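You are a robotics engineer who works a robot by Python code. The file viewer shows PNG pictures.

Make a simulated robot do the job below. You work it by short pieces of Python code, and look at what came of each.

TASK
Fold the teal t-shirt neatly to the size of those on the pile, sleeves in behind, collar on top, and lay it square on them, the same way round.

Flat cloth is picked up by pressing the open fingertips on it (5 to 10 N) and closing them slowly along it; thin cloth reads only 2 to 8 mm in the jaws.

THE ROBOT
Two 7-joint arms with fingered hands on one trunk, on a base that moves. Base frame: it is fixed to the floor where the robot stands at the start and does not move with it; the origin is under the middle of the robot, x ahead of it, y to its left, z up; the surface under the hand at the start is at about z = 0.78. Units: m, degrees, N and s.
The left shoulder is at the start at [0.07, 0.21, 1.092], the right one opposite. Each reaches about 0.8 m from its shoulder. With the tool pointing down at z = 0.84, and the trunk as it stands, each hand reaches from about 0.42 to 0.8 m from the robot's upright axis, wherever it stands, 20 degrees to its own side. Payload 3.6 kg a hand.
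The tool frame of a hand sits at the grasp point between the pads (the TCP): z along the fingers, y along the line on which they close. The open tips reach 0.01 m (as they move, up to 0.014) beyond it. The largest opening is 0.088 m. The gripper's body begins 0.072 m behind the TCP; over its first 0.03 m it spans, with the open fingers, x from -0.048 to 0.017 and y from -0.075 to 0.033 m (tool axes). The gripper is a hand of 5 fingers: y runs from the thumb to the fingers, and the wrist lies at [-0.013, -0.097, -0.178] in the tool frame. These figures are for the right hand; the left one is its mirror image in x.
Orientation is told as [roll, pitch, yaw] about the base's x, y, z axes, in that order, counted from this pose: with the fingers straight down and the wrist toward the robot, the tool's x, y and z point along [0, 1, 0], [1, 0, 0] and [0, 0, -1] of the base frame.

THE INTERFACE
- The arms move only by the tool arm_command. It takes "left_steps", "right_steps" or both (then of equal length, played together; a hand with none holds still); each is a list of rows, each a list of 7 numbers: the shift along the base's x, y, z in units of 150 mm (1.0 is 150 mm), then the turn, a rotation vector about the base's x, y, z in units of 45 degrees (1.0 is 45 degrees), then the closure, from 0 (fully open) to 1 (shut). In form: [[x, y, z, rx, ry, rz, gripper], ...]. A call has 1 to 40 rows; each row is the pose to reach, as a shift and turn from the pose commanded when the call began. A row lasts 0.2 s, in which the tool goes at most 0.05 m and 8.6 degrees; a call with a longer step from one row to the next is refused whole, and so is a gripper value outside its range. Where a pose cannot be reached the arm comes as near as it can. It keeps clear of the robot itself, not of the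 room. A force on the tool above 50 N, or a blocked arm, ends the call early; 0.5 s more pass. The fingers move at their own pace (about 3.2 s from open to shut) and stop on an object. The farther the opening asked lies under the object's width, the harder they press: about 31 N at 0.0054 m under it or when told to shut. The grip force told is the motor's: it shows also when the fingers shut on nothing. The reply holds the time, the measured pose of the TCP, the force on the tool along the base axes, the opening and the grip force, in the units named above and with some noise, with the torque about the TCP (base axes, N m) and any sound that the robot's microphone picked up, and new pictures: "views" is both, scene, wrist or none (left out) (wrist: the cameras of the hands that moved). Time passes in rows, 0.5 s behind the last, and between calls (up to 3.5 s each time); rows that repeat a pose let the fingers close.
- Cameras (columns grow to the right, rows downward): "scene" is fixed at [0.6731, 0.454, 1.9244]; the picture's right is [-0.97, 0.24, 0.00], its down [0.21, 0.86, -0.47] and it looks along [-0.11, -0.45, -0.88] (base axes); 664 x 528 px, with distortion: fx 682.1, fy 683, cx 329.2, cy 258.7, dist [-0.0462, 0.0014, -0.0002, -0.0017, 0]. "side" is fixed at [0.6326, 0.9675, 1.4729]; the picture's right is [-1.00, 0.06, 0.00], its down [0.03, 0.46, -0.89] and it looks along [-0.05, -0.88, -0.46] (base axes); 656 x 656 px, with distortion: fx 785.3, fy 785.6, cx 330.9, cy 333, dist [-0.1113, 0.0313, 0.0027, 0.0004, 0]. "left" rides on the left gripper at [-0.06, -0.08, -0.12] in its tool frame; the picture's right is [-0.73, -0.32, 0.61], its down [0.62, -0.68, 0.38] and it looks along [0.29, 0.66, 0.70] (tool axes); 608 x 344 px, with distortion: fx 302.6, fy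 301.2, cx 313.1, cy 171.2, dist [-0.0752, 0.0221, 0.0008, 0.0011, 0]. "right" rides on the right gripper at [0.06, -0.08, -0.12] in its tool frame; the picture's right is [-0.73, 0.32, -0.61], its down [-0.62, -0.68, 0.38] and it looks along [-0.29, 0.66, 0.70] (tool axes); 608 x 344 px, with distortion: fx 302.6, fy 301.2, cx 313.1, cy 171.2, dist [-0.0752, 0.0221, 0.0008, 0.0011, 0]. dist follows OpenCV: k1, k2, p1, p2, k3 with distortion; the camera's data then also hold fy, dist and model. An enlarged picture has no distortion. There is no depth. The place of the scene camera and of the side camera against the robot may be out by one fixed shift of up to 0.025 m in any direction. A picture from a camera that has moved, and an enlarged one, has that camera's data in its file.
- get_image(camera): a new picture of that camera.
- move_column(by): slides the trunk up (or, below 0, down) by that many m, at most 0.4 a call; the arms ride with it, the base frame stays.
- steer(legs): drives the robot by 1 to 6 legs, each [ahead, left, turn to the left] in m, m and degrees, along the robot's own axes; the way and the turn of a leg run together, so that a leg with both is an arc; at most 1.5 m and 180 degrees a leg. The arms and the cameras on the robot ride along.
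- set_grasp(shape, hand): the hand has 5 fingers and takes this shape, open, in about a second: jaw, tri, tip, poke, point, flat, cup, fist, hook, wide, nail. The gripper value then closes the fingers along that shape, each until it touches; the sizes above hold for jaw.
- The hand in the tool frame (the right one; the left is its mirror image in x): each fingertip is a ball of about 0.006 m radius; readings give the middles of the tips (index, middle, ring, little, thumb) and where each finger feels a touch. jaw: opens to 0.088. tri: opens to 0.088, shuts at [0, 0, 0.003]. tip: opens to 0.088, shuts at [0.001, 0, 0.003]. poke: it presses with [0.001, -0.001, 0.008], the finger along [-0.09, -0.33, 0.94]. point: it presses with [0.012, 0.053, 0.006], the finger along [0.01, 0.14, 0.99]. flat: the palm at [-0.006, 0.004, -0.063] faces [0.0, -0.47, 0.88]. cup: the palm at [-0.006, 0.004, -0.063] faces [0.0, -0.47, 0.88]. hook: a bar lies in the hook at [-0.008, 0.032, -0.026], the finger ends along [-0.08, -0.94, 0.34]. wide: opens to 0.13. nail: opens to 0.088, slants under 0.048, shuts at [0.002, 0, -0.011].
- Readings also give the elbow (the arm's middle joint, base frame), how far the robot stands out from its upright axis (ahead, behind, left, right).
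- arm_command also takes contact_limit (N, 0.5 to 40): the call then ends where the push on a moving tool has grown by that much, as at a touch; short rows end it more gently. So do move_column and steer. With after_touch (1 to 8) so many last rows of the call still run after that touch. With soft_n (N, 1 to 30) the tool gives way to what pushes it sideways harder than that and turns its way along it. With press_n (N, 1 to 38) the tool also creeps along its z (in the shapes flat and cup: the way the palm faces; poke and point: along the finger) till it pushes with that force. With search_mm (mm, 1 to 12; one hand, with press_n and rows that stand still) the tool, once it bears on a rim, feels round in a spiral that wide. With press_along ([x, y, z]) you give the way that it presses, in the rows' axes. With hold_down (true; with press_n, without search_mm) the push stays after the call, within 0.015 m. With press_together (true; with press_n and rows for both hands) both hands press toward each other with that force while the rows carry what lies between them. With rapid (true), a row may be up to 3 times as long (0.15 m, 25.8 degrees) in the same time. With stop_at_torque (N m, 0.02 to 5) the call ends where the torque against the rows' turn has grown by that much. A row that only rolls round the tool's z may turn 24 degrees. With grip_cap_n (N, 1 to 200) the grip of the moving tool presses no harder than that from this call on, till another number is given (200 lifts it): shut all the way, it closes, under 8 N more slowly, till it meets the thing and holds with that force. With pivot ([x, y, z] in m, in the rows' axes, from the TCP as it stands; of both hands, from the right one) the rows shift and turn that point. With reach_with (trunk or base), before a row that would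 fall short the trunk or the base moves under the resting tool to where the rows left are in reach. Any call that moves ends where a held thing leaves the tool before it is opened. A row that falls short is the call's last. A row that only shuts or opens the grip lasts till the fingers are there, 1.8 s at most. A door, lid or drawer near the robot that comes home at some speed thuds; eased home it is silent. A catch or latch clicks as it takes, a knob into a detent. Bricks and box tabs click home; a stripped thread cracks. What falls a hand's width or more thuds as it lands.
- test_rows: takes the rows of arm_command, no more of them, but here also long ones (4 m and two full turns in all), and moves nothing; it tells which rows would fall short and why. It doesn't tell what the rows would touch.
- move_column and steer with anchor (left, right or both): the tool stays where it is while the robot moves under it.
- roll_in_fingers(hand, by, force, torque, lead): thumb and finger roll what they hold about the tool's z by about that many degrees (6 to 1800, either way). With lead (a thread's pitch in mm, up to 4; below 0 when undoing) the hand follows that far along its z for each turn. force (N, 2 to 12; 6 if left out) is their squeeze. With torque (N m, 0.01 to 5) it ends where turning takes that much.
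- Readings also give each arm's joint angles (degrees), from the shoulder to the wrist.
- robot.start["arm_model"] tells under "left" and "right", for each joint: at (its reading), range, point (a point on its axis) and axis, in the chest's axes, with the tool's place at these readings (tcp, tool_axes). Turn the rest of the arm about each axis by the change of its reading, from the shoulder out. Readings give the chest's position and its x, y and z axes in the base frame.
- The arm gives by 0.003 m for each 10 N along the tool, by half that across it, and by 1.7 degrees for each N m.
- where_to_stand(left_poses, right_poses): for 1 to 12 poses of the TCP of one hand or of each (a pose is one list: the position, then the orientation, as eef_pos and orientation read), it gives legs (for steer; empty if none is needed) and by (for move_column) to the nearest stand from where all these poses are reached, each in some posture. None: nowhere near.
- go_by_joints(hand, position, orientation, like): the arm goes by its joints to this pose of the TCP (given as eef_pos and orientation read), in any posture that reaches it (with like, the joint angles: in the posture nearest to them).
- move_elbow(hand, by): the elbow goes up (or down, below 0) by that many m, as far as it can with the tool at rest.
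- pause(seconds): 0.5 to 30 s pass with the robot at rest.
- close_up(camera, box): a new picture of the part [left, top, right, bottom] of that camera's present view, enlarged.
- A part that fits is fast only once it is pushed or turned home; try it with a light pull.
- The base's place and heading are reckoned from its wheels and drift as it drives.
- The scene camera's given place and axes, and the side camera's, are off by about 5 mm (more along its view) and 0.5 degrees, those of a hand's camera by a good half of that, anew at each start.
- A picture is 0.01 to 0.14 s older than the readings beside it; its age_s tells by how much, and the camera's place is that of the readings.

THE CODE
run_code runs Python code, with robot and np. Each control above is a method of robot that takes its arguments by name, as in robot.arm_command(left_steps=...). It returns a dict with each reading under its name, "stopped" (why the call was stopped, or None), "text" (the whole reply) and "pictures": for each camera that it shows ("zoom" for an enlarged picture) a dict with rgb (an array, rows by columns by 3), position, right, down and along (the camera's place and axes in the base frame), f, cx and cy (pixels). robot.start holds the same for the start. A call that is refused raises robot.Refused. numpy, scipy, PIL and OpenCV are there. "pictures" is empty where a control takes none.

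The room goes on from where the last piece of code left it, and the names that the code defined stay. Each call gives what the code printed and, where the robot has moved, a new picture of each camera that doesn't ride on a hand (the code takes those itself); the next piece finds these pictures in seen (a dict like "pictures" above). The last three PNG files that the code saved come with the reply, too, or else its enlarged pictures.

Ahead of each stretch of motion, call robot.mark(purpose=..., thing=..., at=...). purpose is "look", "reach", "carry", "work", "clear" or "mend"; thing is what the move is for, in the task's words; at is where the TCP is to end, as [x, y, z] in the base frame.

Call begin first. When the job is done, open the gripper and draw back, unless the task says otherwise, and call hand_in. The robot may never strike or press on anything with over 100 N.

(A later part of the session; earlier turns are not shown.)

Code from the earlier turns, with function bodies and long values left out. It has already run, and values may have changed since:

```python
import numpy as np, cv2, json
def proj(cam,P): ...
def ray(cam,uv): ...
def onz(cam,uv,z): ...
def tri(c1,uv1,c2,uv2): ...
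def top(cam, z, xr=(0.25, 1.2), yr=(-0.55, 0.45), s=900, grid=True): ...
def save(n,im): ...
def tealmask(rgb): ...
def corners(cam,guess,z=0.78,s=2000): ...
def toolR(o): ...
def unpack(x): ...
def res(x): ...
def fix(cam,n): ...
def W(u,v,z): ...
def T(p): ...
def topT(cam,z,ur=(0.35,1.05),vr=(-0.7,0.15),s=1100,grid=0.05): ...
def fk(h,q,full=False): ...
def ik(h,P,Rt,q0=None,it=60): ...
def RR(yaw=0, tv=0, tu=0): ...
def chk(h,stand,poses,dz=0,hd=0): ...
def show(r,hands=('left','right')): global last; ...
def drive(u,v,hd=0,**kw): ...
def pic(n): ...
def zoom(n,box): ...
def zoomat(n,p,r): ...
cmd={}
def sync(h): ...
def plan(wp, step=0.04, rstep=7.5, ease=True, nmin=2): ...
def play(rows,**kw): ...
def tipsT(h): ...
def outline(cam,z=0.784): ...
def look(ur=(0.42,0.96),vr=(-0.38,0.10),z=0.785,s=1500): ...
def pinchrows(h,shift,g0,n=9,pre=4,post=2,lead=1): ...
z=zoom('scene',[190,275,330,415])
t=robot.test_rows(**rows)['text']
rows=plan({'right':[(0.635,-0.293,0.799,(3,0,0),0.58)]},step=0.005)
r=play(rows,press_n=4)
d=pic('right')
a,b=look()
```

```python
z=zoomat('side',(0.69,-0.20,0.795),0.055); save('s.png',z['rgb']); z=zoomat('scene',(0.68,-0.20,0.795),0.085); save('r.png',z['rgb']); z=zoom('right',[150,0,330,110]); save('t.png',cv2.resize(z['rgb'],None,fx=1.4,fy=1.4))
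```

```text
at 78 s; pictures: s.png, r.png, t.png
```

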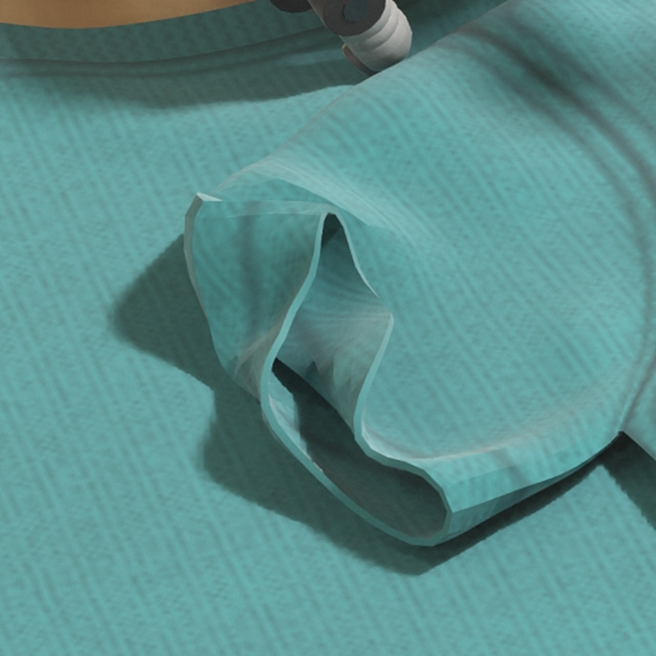

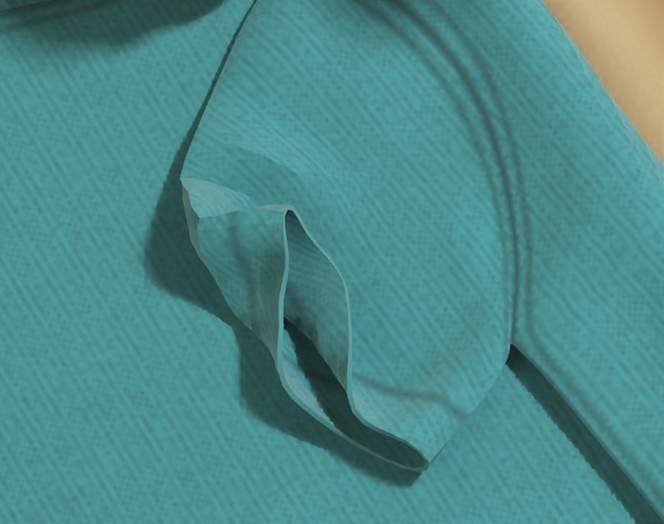

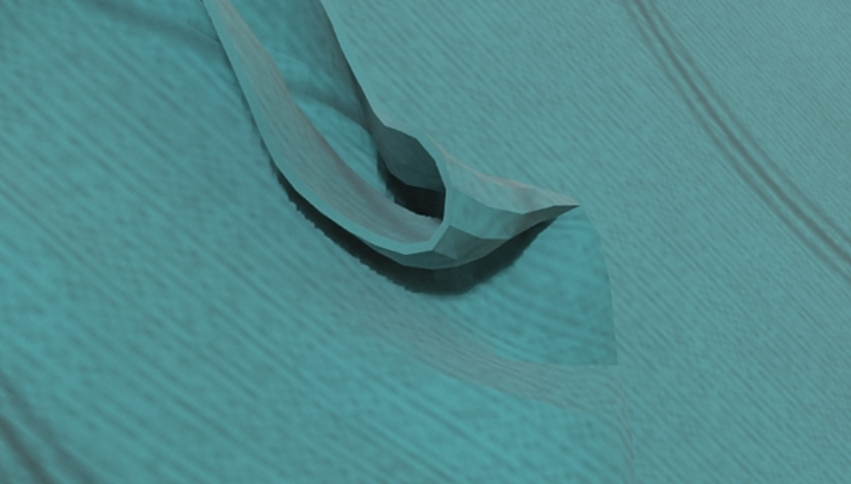

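```python
robot.mark(purpose='work',thing='stroke the near sleeve flat',at=W(0.68,-0.211,0.797).tolist())
sync('left');sync('right')
rows=plan({'left':[(0.70,0.04,0.82,(-48,0,-10),0.0),(0.68,0.045,0.86,(-60,0,-3),0.0),(0.66,0.045,0.875,(-70,0,0),0.0)],
           'right':[(0.634,-0.288,0.815,(3,0,0),0.65),(0.636,-0.235,0.822,(3,0,0),0.8),(0.640,-0.212,0.802,(3,0,0),0.84)]},step=0.015)
r=play(rows)
n=12; s=np.r_[np.zeros(4),np.arange(1,n+1)/n]
rows={'right_steps':[[*(W(0.040,0.002,0)*min(1,k+(1/n if i>=3 else 0))/0.15),0,0,0,0.84*(1-k)] for i,k in enumerate(s)]}
r=play(rows,press_n=2.5)
z=zoomat('side',(0.69,-0.20,0.795),0.08); save('s.png',z['rgb']); d=pic('right'); save('r.png',cv2.resize(d['rgb'],None,fx=1.4,fy=1.4)); a,b=look(); print(tipsT('right').round(3))
```

```text
t 81.1 stopped None base [0.079, -0.1127, 18.8] chest [0.0833, -0.1083, 1.0922]
left uvz [0.6603 0.0453 0.8727] ori [-69.9  -0.   -0.4] F [-0.7  1.8 -0.6] w 0.0 gf 0.0 q [74.0, 37.6, -68.3, 67.7, 100.2, -68.7, -46.9]
right uvz [ 0.6398 -0.2118  0.7998] ori [ 3.1 -0.3  0.1] F [-0.4 -0.8  0.2] w 0.0133 gf 0.0 q [91.5, 28.1, -112.8, 92.3, 50.0, -55.0, 81.0]
t 85.4 stopped None base [0.079, -0.1127, 18.8] chest [0.083, -0.1082, 1.0922]
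right uvz [ 0.6805 -0.2098  0.7917] ori [ 3.1 -0.4  0. ] F [ 0.  -0.3  3.1] w 0.0864 gf 0.1 q [88.9, 23.4, -111.3, 79.6, 54.2, -50.6, 73.2]
[[ 0.729 -0.202  0.791]
 [ 0.733 -0.216  0.789]
 [ 0.732 -0.231  0.791]
 [ 0.731 -0.242  0.809]
 [ 0.63  -0.212  0.79 ]]
at 85 s; pictures: scene, side, s.png, r.png, top.png
```

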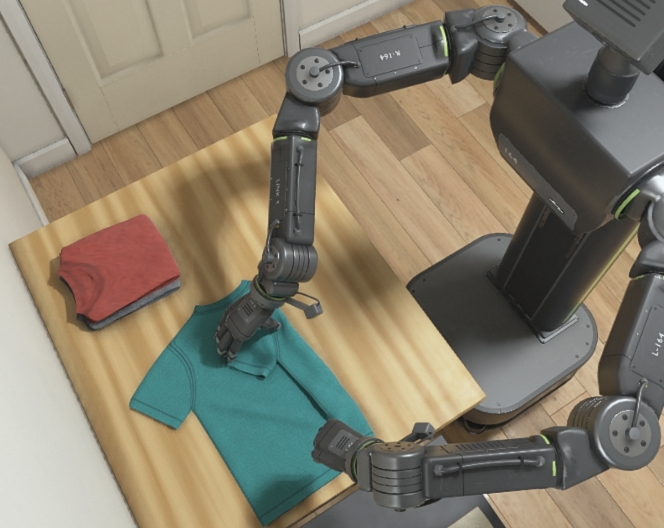

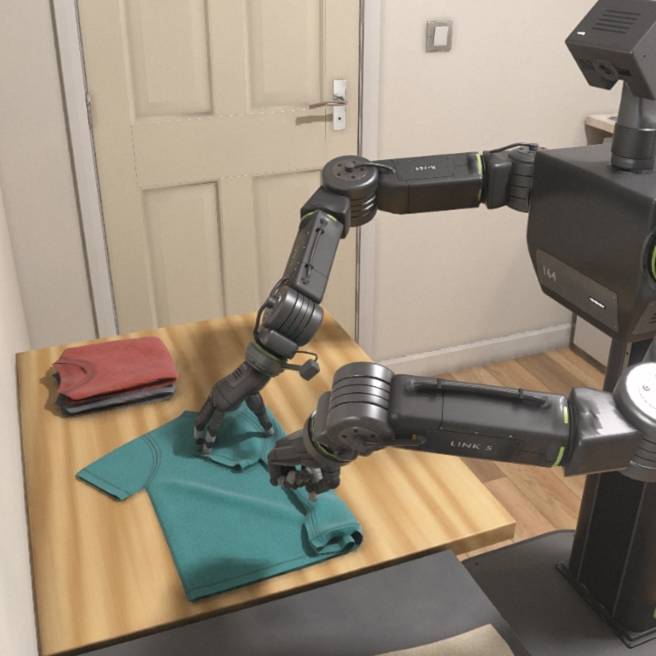

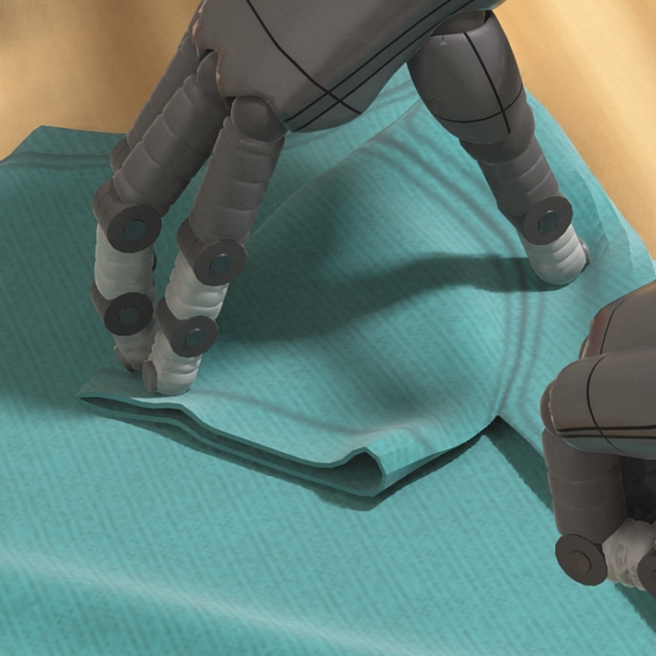

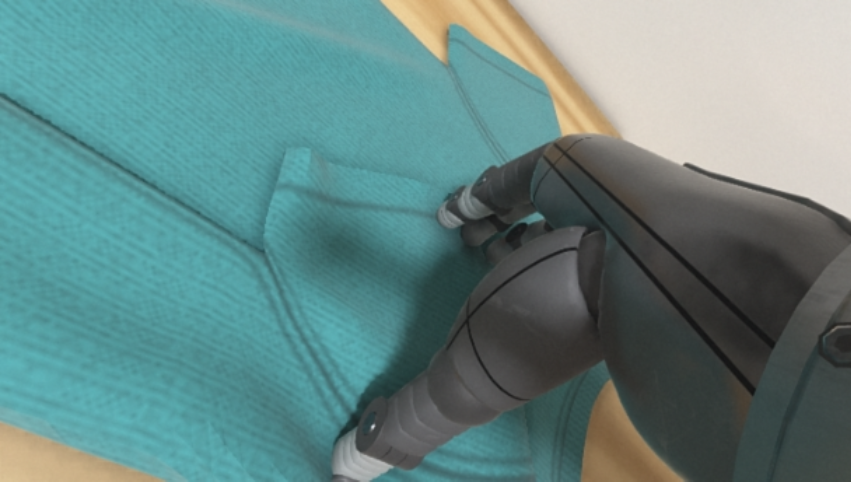

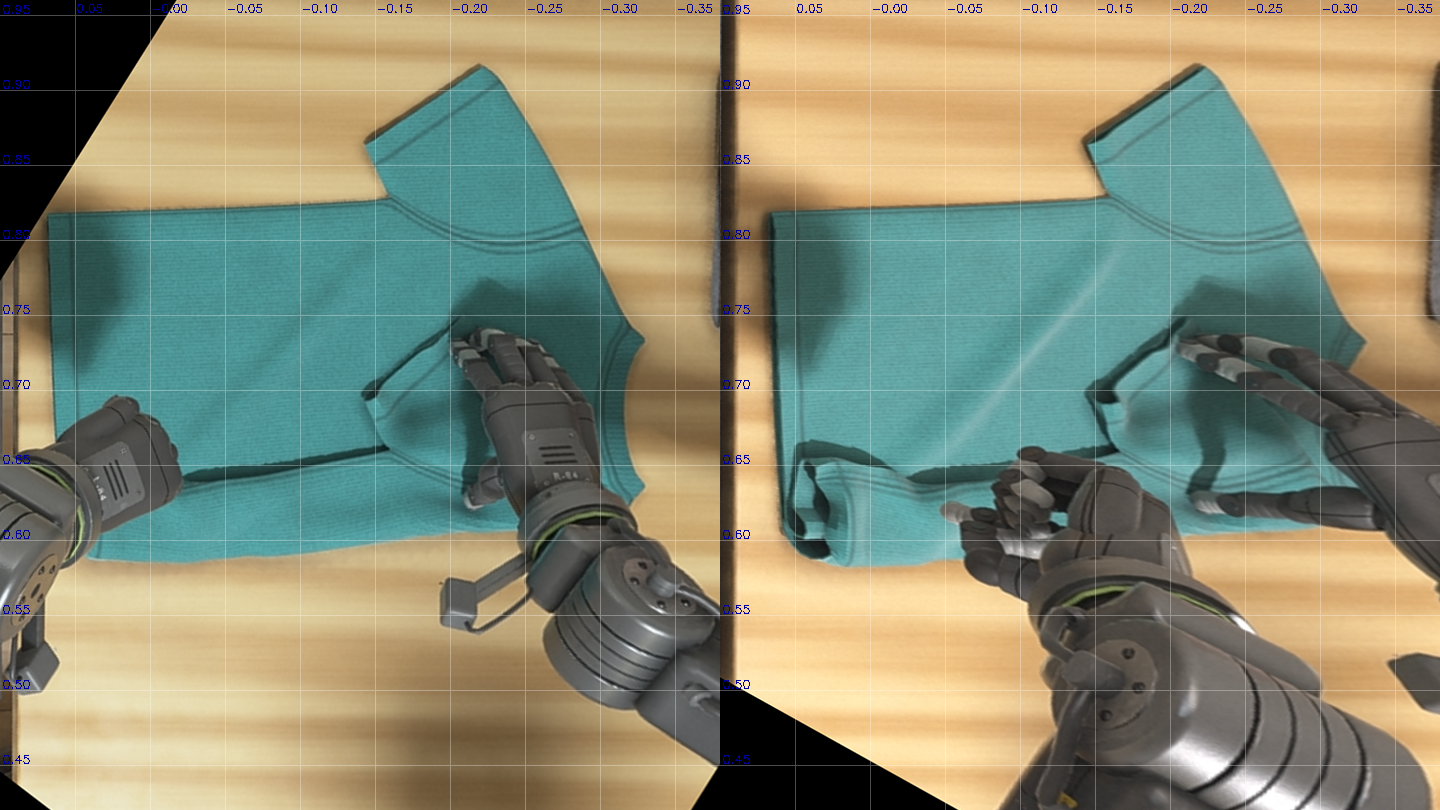

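```python
z=zoomat('side',(0.625,0.04,0.79),0.055); save('s.png',z['rgb']); d=pic('left'); save('r.png',cv2.resize(d['rgb'],None,fx=1.6,fy=1.6)); z=zoom('left',[250,170,520,344]); save('t.png',cv2.resize(z['rgb'],None,fx=1.4,fy=1.4))
```

```text
at 85 s; pictures: s.png, r.png, t.png
```

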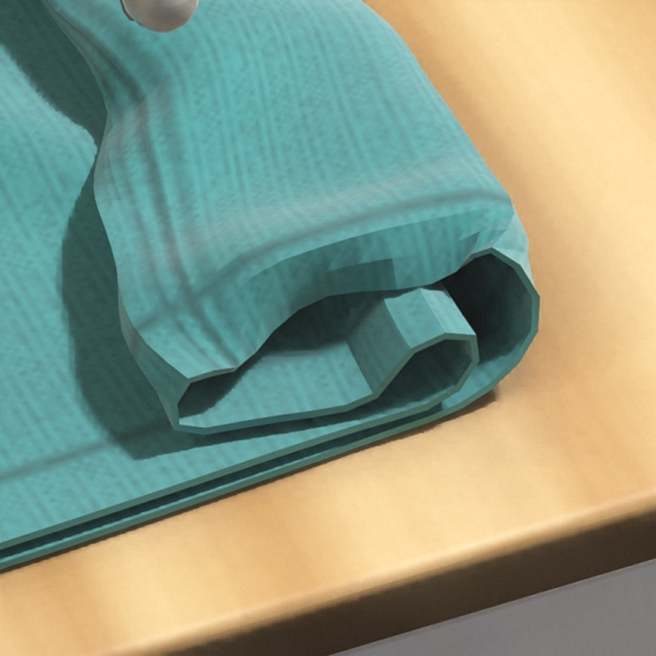

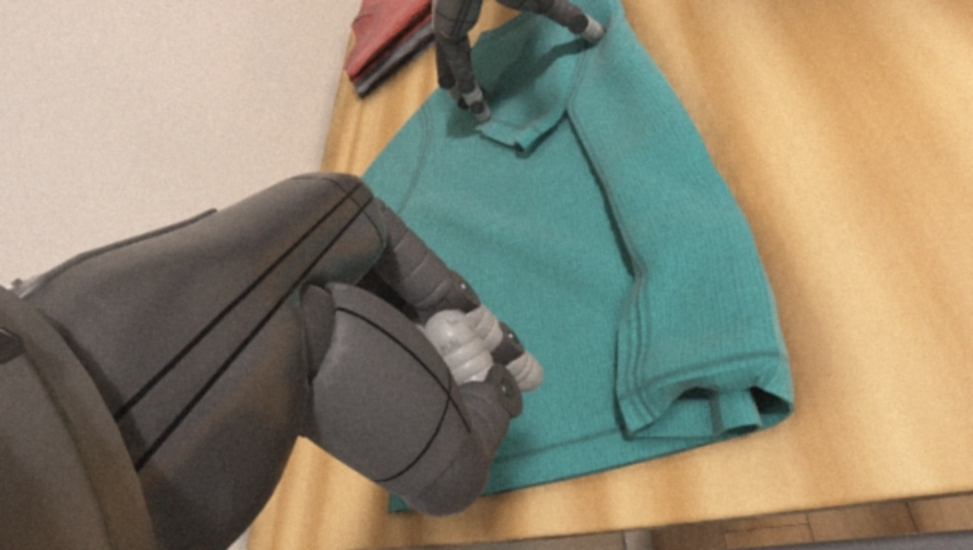

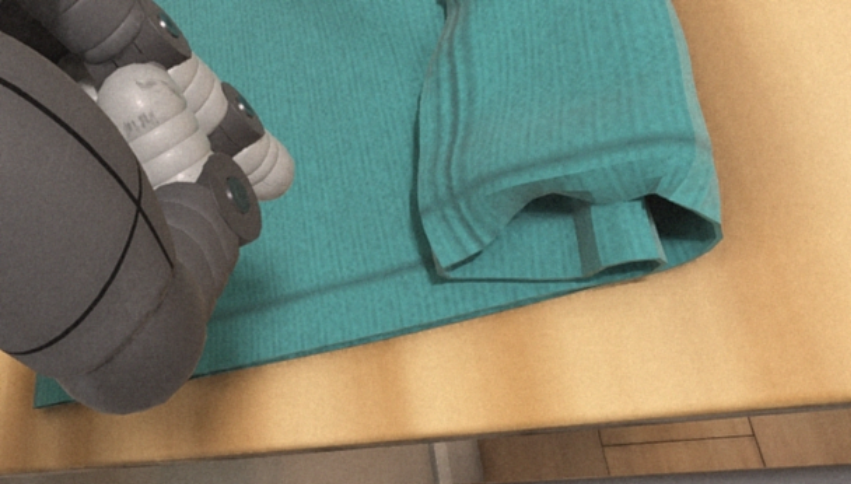

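```python
robot.mark(purpose='reach',thing='far sleeve and far hem corner of the teal t-shirt',at=W(0.88,-0.205,0.80).tolist())
sync('right')
r=play(plan({'right':[(0.682,-0.209,0.825,(3,0,0),0.05),(0.71,-0.198,0.865,(2,0,0),0.45)]},step=0.016))
r=robot.set_grasp(shape='jaw',hand='left'); cmd['left']['g']=0.0
r=drive(0.19,-0.14); sync('left'); sync('right')
print(r['left_fingertips'])
cl=pic('left'); cr=pic('right')
save('r.png',np.hstack([topT(cl,0.784,(0.66,0.96),(-0.3,0.12),1600,0.05),topT(cr,0.784,(0.66,0.96),(-0.3,0.12),1600,0.05)]))
a,b=look(); print(outline(a)); print(outline(cl)); print(outline(cr))
```

```text
t 87.3 stopped None base [0.079, -0.1127, 18.8] chest [0.0835, -0.1081, 1.0925]
right uvz [ 0.7095 -0.1985  0.8638] ori [ 2.1  0.6 -0.1] F [-0.1  0.  -0.5] w 0.051 gf 0.2 q [94.8, 19.8, -107.5, 72.3, 66.3, -55.1, 62.8]
t 90.5 stopped None base [0.2285, -0.0731, 18.3] chest [0.2291, -0.0694, 1.0925]
left uvz [0.8112 0.0327 0.873 ] ori [-70.2   0.2  -0.2] F [ 0.1  1.2 -0.8] w 0.0877 gf 0.1 q [74.1, 37.5, -68.4, 67.7, 100.1, -69.0, -46.8]
right uvz [ 0.8597 -0.211   0.8643] ori [ 1.8  0.5 -0.1] F [ 0.   0.  -0.2] w 0.0493 gf 0.0 q [94.8, 19.8, -107.5, 72.3, 66.2, -55.1, 62.9]
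[[-0.0049, 0.0499, 0.0021], [0.009, 0.0502, 0.0024], [0.0223, 0.0495, 0.0015], [0.0361, 0.0482, -0.016], [-0.0001, -0.0511, 0.0005]]
[[0.688, -0.492], [0.731, -0.432], [0.74, -0.412], [0.746, -0.409], [0.754, -0.42], [0.787, -0.369], [0.782, -0.368], [0.785, -0.362], [0.776, -0.365], [0.772, -0.361], [0.78, -0.347], [0.773, -0.352], [0.766, -0.347], [0.767, -0.341], [0.756, -0.342], [0.758, -0.334], [0.752, -0.335], [0.752, -0.325], [0.732, -0.313], [0.749, -0.301], [0.765, -0.307], [0.781, -0.293], [0.782, -0.285], [0.762, -0.249], [0.765, -0.231], [0.78, -0.232], [0.777, -0.252], [0.795, -0.289], [0.812, -0.295], [0.829, -0.312], [0.808, -0.287], [0.813, -0.283], [0.835, -0.286], [0.842, -0.28], [0.84, -0.267], [0.849, -0.265], [0.836, -0.262], [0.833, -0.256], [0.853, -0.266], [0.894, -0.241], [0.898, -0.245], [0.895, -0.252], [0.902, -0.246], [0.896, -0.233], [0.907, -0.233], [0.915, -0.222], [0.864, -0.144], [0.827, -0.157], [0.821, -0.044], [0.804, -0.026], [0.791, 0.014], [0.799, 0.014], [0.813, -0.013], [0.813, -0.007], [0.827, -0.009], [0.837, 0.001], [0.825, 0.005], [0.815, -0.003], [0.82, 0.004], [0.813, 0.008], [0.821, 0.007], [0.829, 0.014], [0.808, 0.019], [0.821, 0.026], [0.818, 0.032], [0.808, 0.038], [0.8, 0.054], [0.789, 0.055], [0.755, 0.079], [0.786, 0.07], [0.783, 0.075], [0.791, 0.089], [0.761, 0.108], [0.748, 0.104], [0.749, 0.115], [0.683, 0.157], [0.62, 0.188], [0.623, 0.194], [0.602, 0.201], [0.595, 0.212], [0.576, 0.224], [0.567, 0.217], [0.568, 0.229], [0.561, 0.233], [0.547, 0.217], [0.549, 0.23], [0.557, 0.236], [0.551, 0.238], [0.516, 0.19], [0.53, 0.188], [0.543, 0.208], [0.546, 0.189], [0.556, 0.194], [0.557, 0.179], [0.563, 0.179], [0.57, 0.191], [0.721, 0.111], [0.712, 0.104], [0.705, 0.11], [0.685, 0.103], [0.573, 0.16], [0.565, 0.153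], [0.563, 0.157], [0.559, 0.144], [0.552, 0.147], [0.555, 0.143], [0.548, 0.144], [0.547, 0.138], [0.542, 0.142], [0.544, 0.136], [0.538, 0.128], [0.546, 0.126], [0.534, 0.103], [0.687, 0.101], [0.732, 0.081], [0.738, 0.09], [0.744, 0.084], [0.738, 0.077], [0.739, 0.068], [0.721, 0.065], [0.722, 0.056], [0.716, 0.053], [0.709, 0.06], [0.707, 0.055], [0.709, 0.069], [0.702, 0.077], [0.7, 0.07], [0.695, 0.073], [0.688, 0.065], [0.599, 0.057], [0.591, 0.052], [0.587, 0.037], [0.589, -0.092], [0.612, -0.31], [0.636, -0.33], [0.671, -0.317], [0.728, -0.32], [0.709, -0.34], [0.703, -0.37], [0.626, -0.471], [0.674, -0.487], [0.694, -0.457], [0.677, -0.488]]
[[0.793, -0.291], [0.883, -0.244], [0.915, -0.217], [0.866, -0.142], [0.828, -0.153], [0.818, 0.072], [0.703, 0.069], [0.625, -0.1]]
[[0.916, -0.217], [0.864, -0.137], [0.827, -0.153], [0.821, -0.077], [0.763, -0.137], [0.828, -0.273], [0.851, -0.263], [0.848, -0.245], [0.861, -0.248], [0.859, -0.235], [0.876, -0.247]]
at 90 s; pictures: scene, side, r.png, top.png
```

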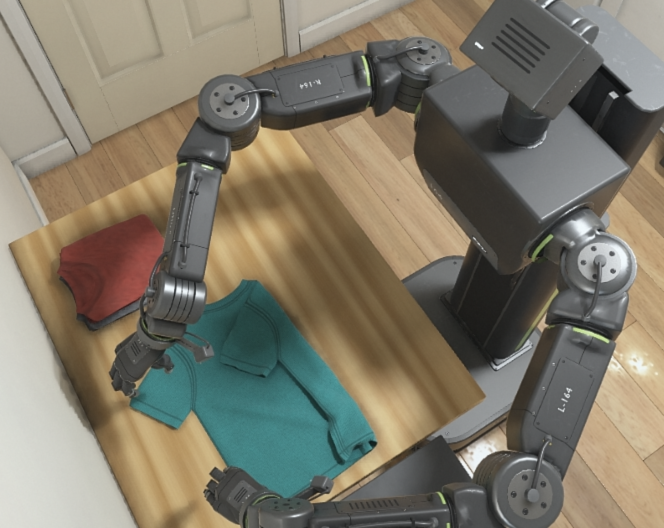

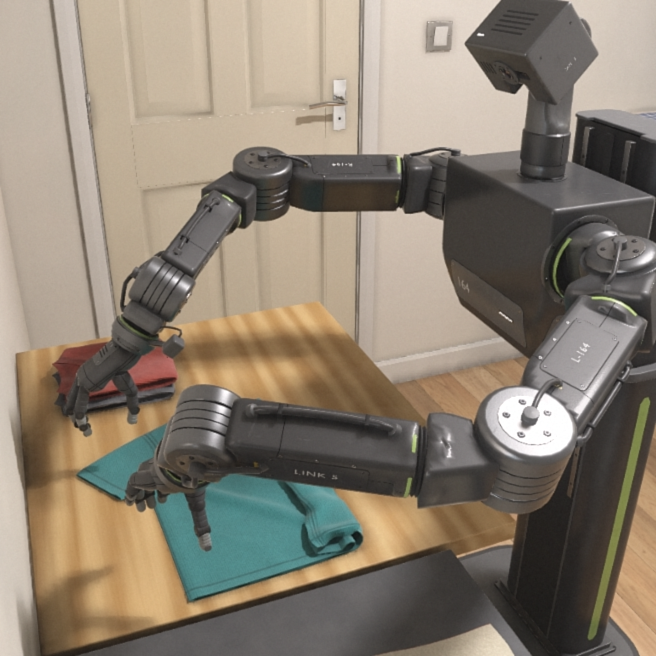

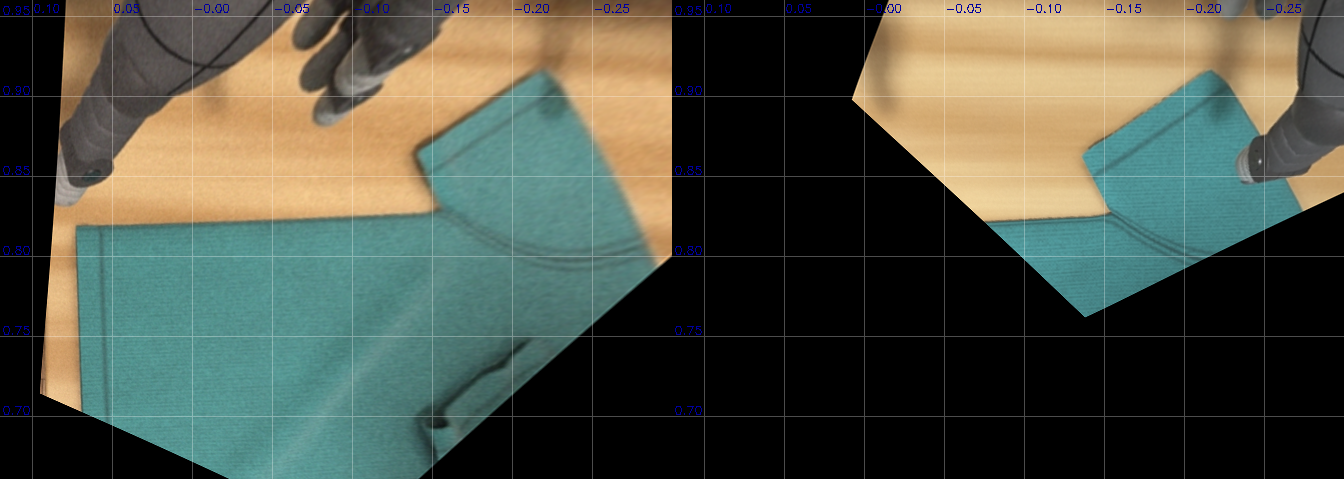

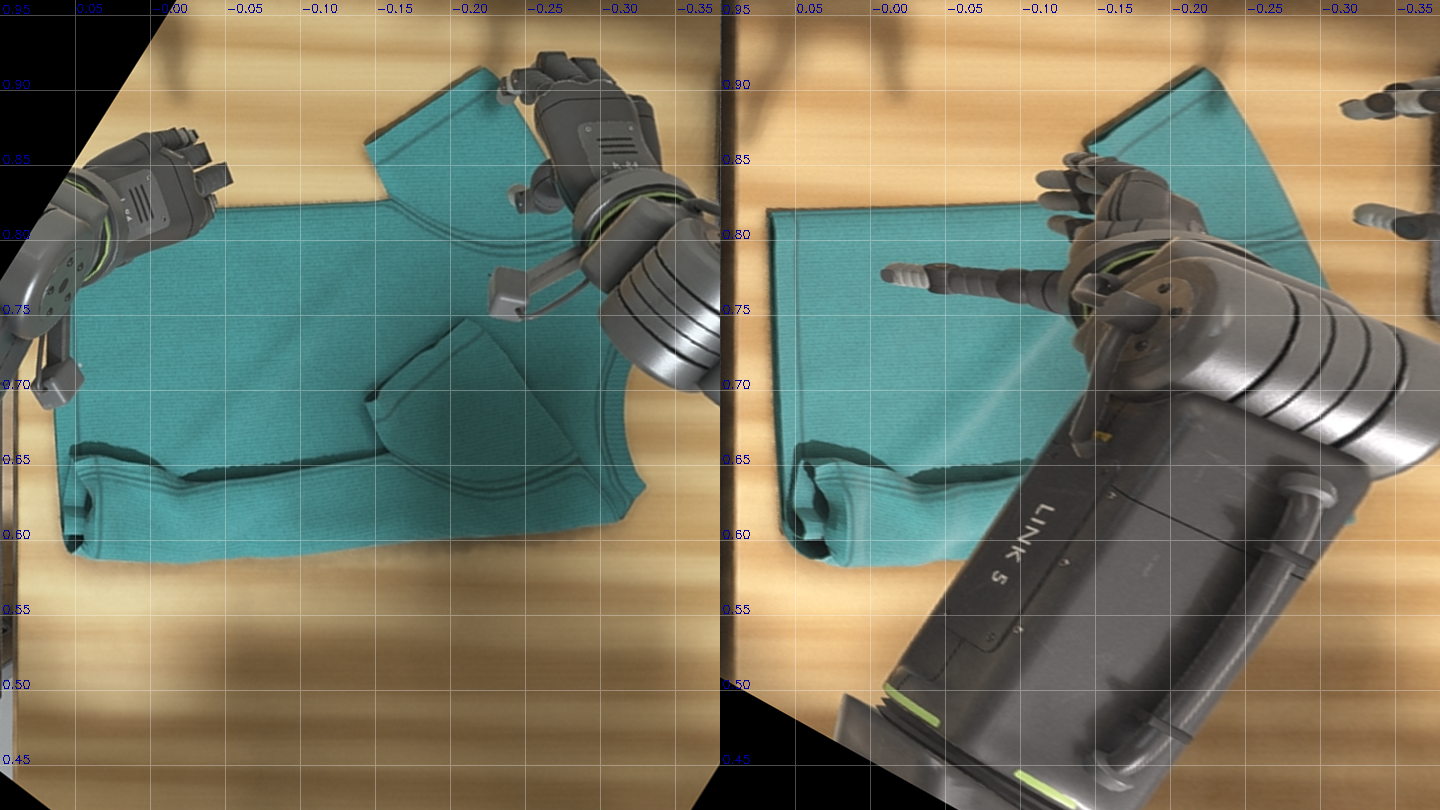

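```python
rows=plan({'left':[(0.809,0.042,0.825,(-85,0,0),0.55),(0.809,0.043,0.7945,(-88,0,0),0.645)],
           'right':[(0.880,-0.208,0.825,(0,0,0),0.62),(0.8815,-0.208,0.7945,(0,0,0),0.645)]},step=0.009)
t=robot.test_rows(**rows)['text']; print(t[:300])
if t.startswith('every row'):
    r=play(rows,grip_cap_n=8); print(tipsT('left').round(4),tipsT('right').round(4))
    c=pic('left'); d=pic('right'); save('r.png',cv2.resize(np.vstack([c['rgb'],d['rgb']]),None,fx=1.4,fy=1.4))
```

```text
every row is in reach
left fingertips at the last pose, as now bent (base frame): [[0.767, 0.249, 0.792], [0.78, 0.253, 0.791], [0.793, 0.258, 0.793], [0.805, 0.264, 0.81], [0.736, 0.345, 0.793]]
right fingertips at the last pose, as now bent (base frame): [[0.93, 0.095, 0.791], [0.934, 0.082, 0.791
t 92.8 stopped None base [0.2285, -0.0731, 18.3] chest [0.2296, -0.0692, 1.0926]
left uvz [0.8096 0.0427 0.7945] ori [-87.9   0.2  -0. ] F [-0.   1.3 -0.3] w 0.0299 gf 0.0 q [70.5, 29.5, -71.2, 48.3, 107.6, -74.9, -77.4]
right uvz [ 0.8821 -0.2078  0.794 ] ori [-0.   0.2  0. ] F [-0.1 -0.1 -0.3] w 0.0333 gf 0.0 q [86.0, 13.5, -108.0, 58.8, 62.6, -49.0, 62.2]
[[0.8059 0.0222 0.7924]
 [0.8195 0.0221 0.7915]
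 [0.834  0.0237 0.7939]
 [0.8463 0.023  0.8043]
 [0.8097 0.0621 0.7919]] [[ 0.9037 -0.2027  0.7914]
 [ 0.9042 -0.2162  0.791 ]
 [ 0.9041 -0.2309  0.7939]
 [ 0.9059 -0.2436  0.8043]
 [ 0.8601 -0.2085  0.7922]]
at 93 s; pictures: scene, side, r.png
```

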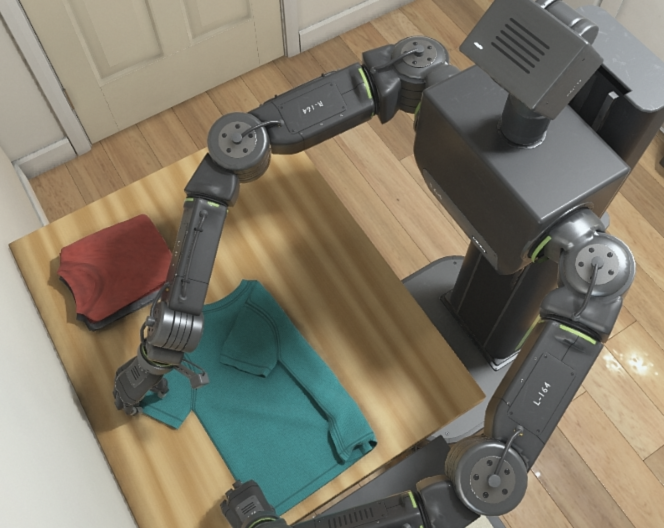

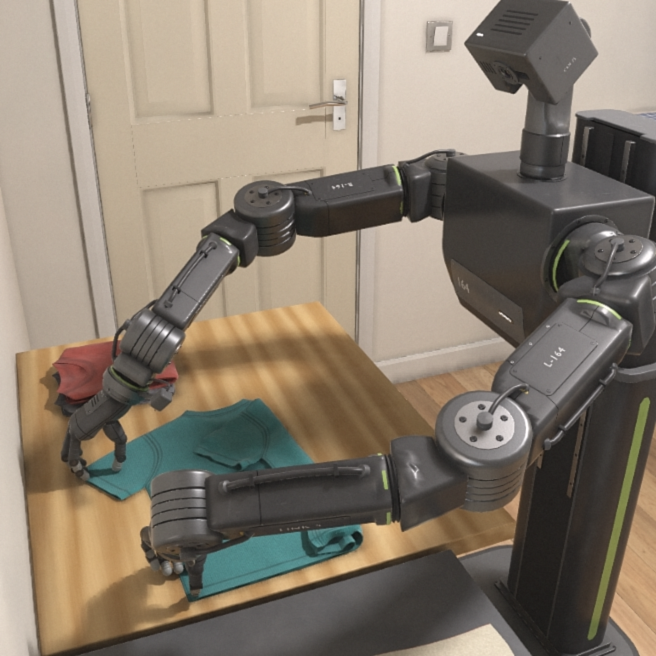

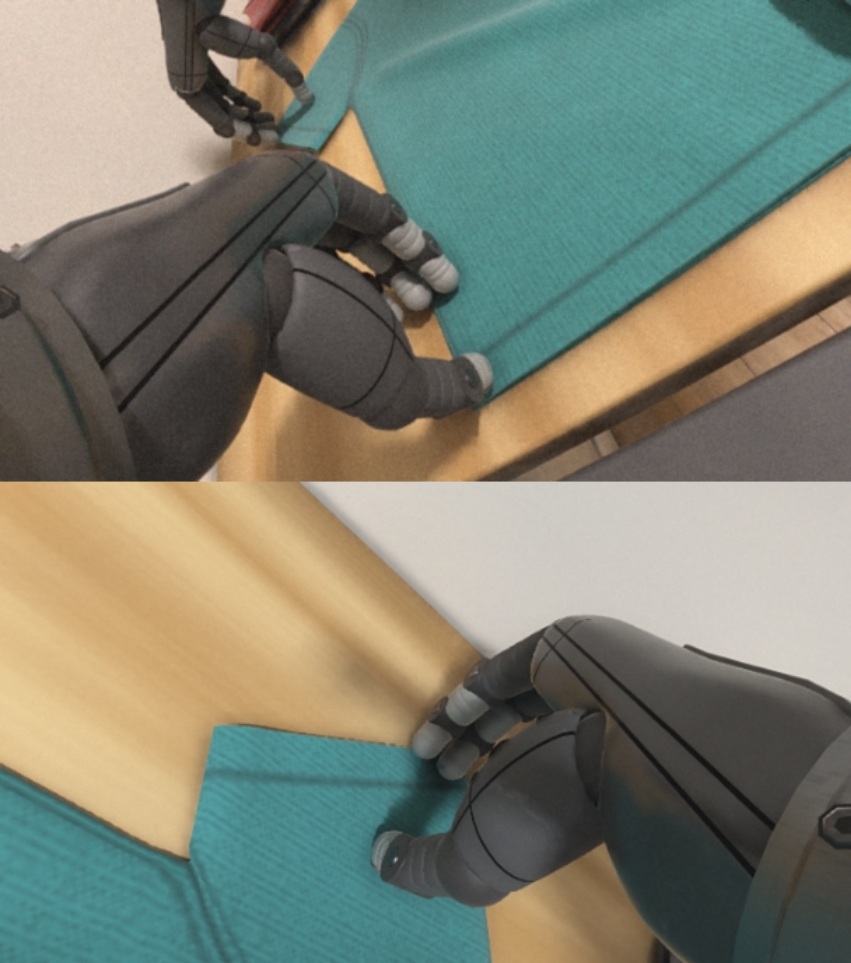

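```python
def pinchrows(shift,g0,g1,n=8,pre=5,post=1,lead=1):
    k=np.arange(1,pre+n+post+1)
    sg=np.clip((k-pre)/n,0,1); ss=np.clip((k-pre+lead)/n,0,1)
    d=W(*shift)/0.15
    return [[*(d*a),0,0,0,float(g0+(g1-g0)*b)] for a,b in zip(ss,sg)]
robot.mark(purpose='work',thing='pinch the far sleeve and far hem corner',at=W(0.869,-0.208,0.79).tolist())
r=play({'left_steps':pinchrows((0,-0.011,0),0.645,0.93),'right_steps':pinchrows((-0.0125,0,0),0.645,0.93)},press_n=6,grip_cap_n=8)
print(r['left_fingertips'],r['right_fingertips'])
c=zoom('left',[230,130,430,320]); d=zoom('right',[200,130,400,320]); save('r.png',cv2.resize(np.vstack([c['rgb'],d['rgb']]),None,fx=1.4,fy=1.4))
save('s.png',np.hstack([zoomat('side',(0.81,0.035,0.79),0.05)['rgb'],zoomat('side',(0.87,-0.205,0.795),0.06)['rgb']]))
```

```text
t 96.3 stopped None base [0.2285, -0.0731, 18.3] chest [0.2281, -0.0699, 1.0926]
left uvz [0.8093 0.0319 0.7898] ori [-87.9   0.2  -0.1] F [-0.8  1.   5.8] w 0.0099 gf 7.9 q [70.0, 28.1, -70.9, 47.6, 107.0, -74.2, -77.1]
right uvz [ 0.8704 -0.208   0.7899] ori [-0.  -0.1  0.1] F [ 1.7 -0.3  6.4] w 0.0126 gf 7.6 q [85.9, 15.3, -108.3, 63.1, 59.6, -49.6, 66.0]
[[-0.0049, 0.008, 0.0023], [0.0091, 0.009, 0.0022], [0.0233, 0.0062, 0.0002], [0.0347, 0.008, -0.0097], [-0.0008, -0.0037, 0.0]] [[0.005, 0.0102, 0.0019], [-0.0094, 0.0121, 0.0014], [-0.023, 0.0091, 0.0003], [-0.0354, 0.0104, -0.0093], [0.0016, -0.0032, 0.0]]
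at 96 s; pictures: scene, side, r.png, s.png
```

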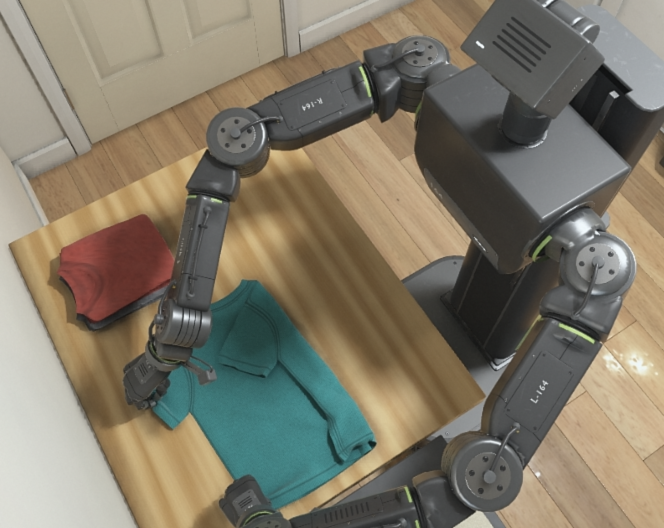

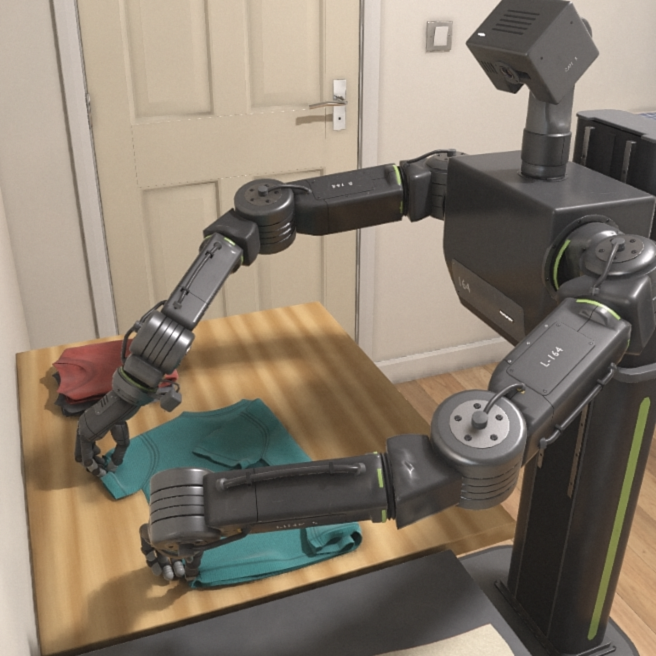

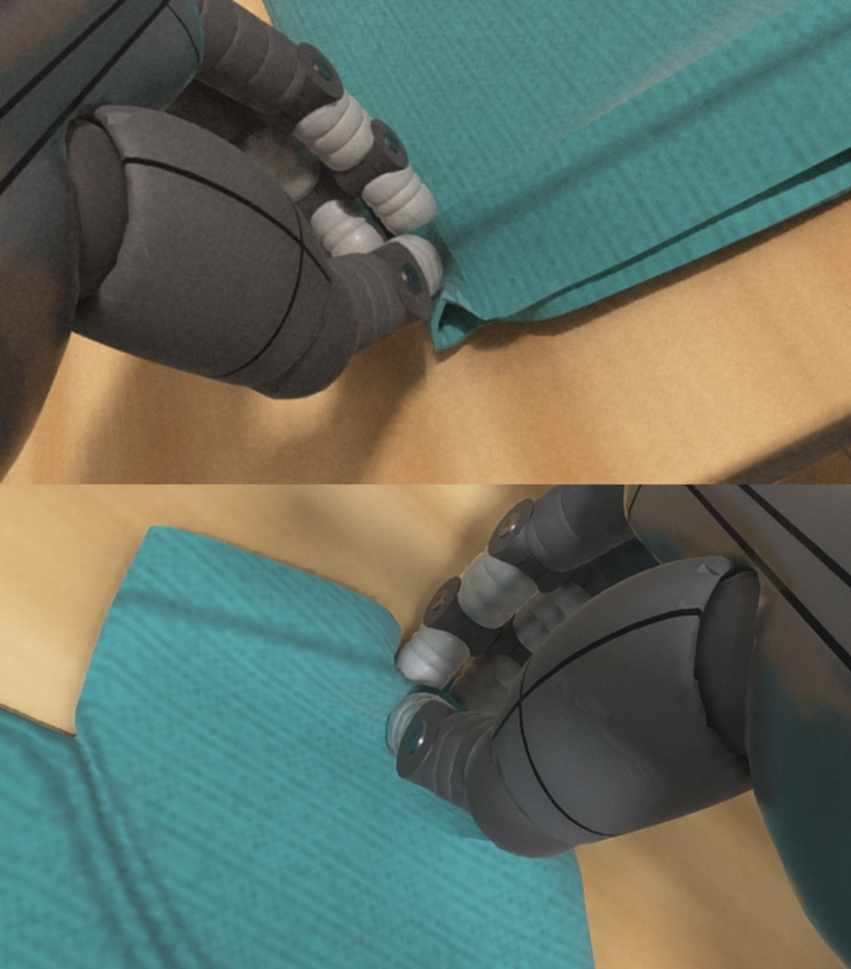

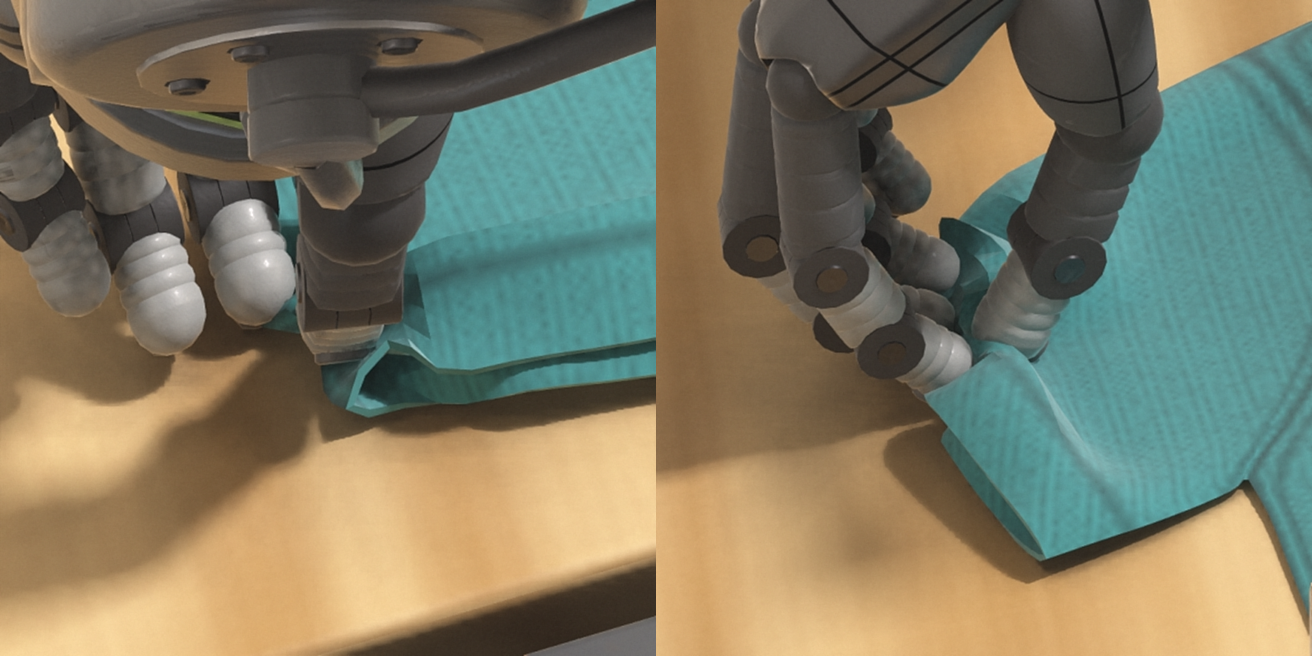

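```python
robot.mark(purpose='work',thing='fold the far side and sleeve over the back',at=W(0.665,-0.208,0.805).tolist())
r=play({'left_steps':[[0,0,0,0,0,0,1]]*2,'right_steps':[[0,0,0,0,0,0,1]]*2},grip_cap_n=9)
print(r['left_fingertips'],r['right_fingertips'])
rows=plan({'left':[(0.806,0.033,0.811,(-88,-3,0),1)],'right':[(0.865,-0.208,0.818,(0,-3,0),1)]},step=0.006)
r=play(rows); print(r['left_fingertips'],r['right_fingertips'])
c=zoom('left',[230,130,430,320]); d=zoom('right',[200,130,400,320]); save('r.png',cv2.resize(np.vstack([c['rgb'],d['rgb']]),None,fx=1.4,fy=1.4))
save('s.png',np.hstack([zoomat('side',(0.81,0.035,0.80),0.05)['rgb'],zoomat('side',(0.865,-0.205,0.805),0.06)['rgb']]))
```

```text
t 97.3 stopped None base [0.2285, -0.0731, 18.3] chest [0.228, -0.0699, 1.0926]
left uvz [0.8091 0.0318 0.7902] ori [-87.9   0.2  -0.1] F [-0.6  2.2  7.1] w 0.0078 gf 9.0 q [70.0, 28.1, -70.9, 47.7, 107.0, -74.2, -77.0]
right uvz [ 0.8703 -0.2081  0.79  ] ori [-0.  -0.1  0.1] F [ 1.8 -1.   6.3] w 0.0112 gf 8.8 q [85.9, 15.3, -108.3, 63.1, 59.6, -49.6, 66.0]
[[-0.0049, 0.008, 0.0023], [0.0085, 0.0086, 0.0018], [0.023, 0.0055, -0.0006], [0.0348, 0.0066, -0.0099], [-0.0005, -0.0039, 0.0005]] [[0.005, 0.0102, 0.0019], [-0.0082, 0.0092, 0.0021], [-0.0232, 0.0079, 0.0002], [-0.0359, 0.0089, -0.0096], [0.0018, -0.0012, 0.0003]]
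t 98.8 stopped None base [0.2285, -0.0731, 18.3] chest [0.2294, -0.0694, 1.0926]
left uvz [0.8059 0.033  0.8083] ori [-87.9  -3.1   0. ] F [-0.6 -0.  -0.4] w 0.0054 gf 9.6 q [69.9, 33.0, -70.2, 57.5, 105.4, -71.5, -73.1]
right uvz [ 0.8641 -0.208   0.8148] ori [-0.1 -2.8 -0.1] F [-0.3 -0.4 -1.2] w 0.0109 gf 8.4 q [88.6, 18.5, -108.0, 71.0, 55.1, -52.3, 71.3]
  off right [-0.0009 -0.     -0.0032]
[[-0.0049, 0.0089, 0.0029], [0.009, 0.0068, 0.0005], [0.0232, 0.0042, 0.0], [0.0358, 0.0046, -0.0104], [-0.0003, -0.0025, 0.0001]] [[0.005, 0.0102, 0.0019], [-0.0082, 0.0092, 0.0021], [-0.0232, 0.0079, 0.0002], [-0.0359, 0.0089, -0.0096], [0.0018, -0.0012, 0.0003]]
at 99 s; pictures: scene, side, r.png, s.png
```

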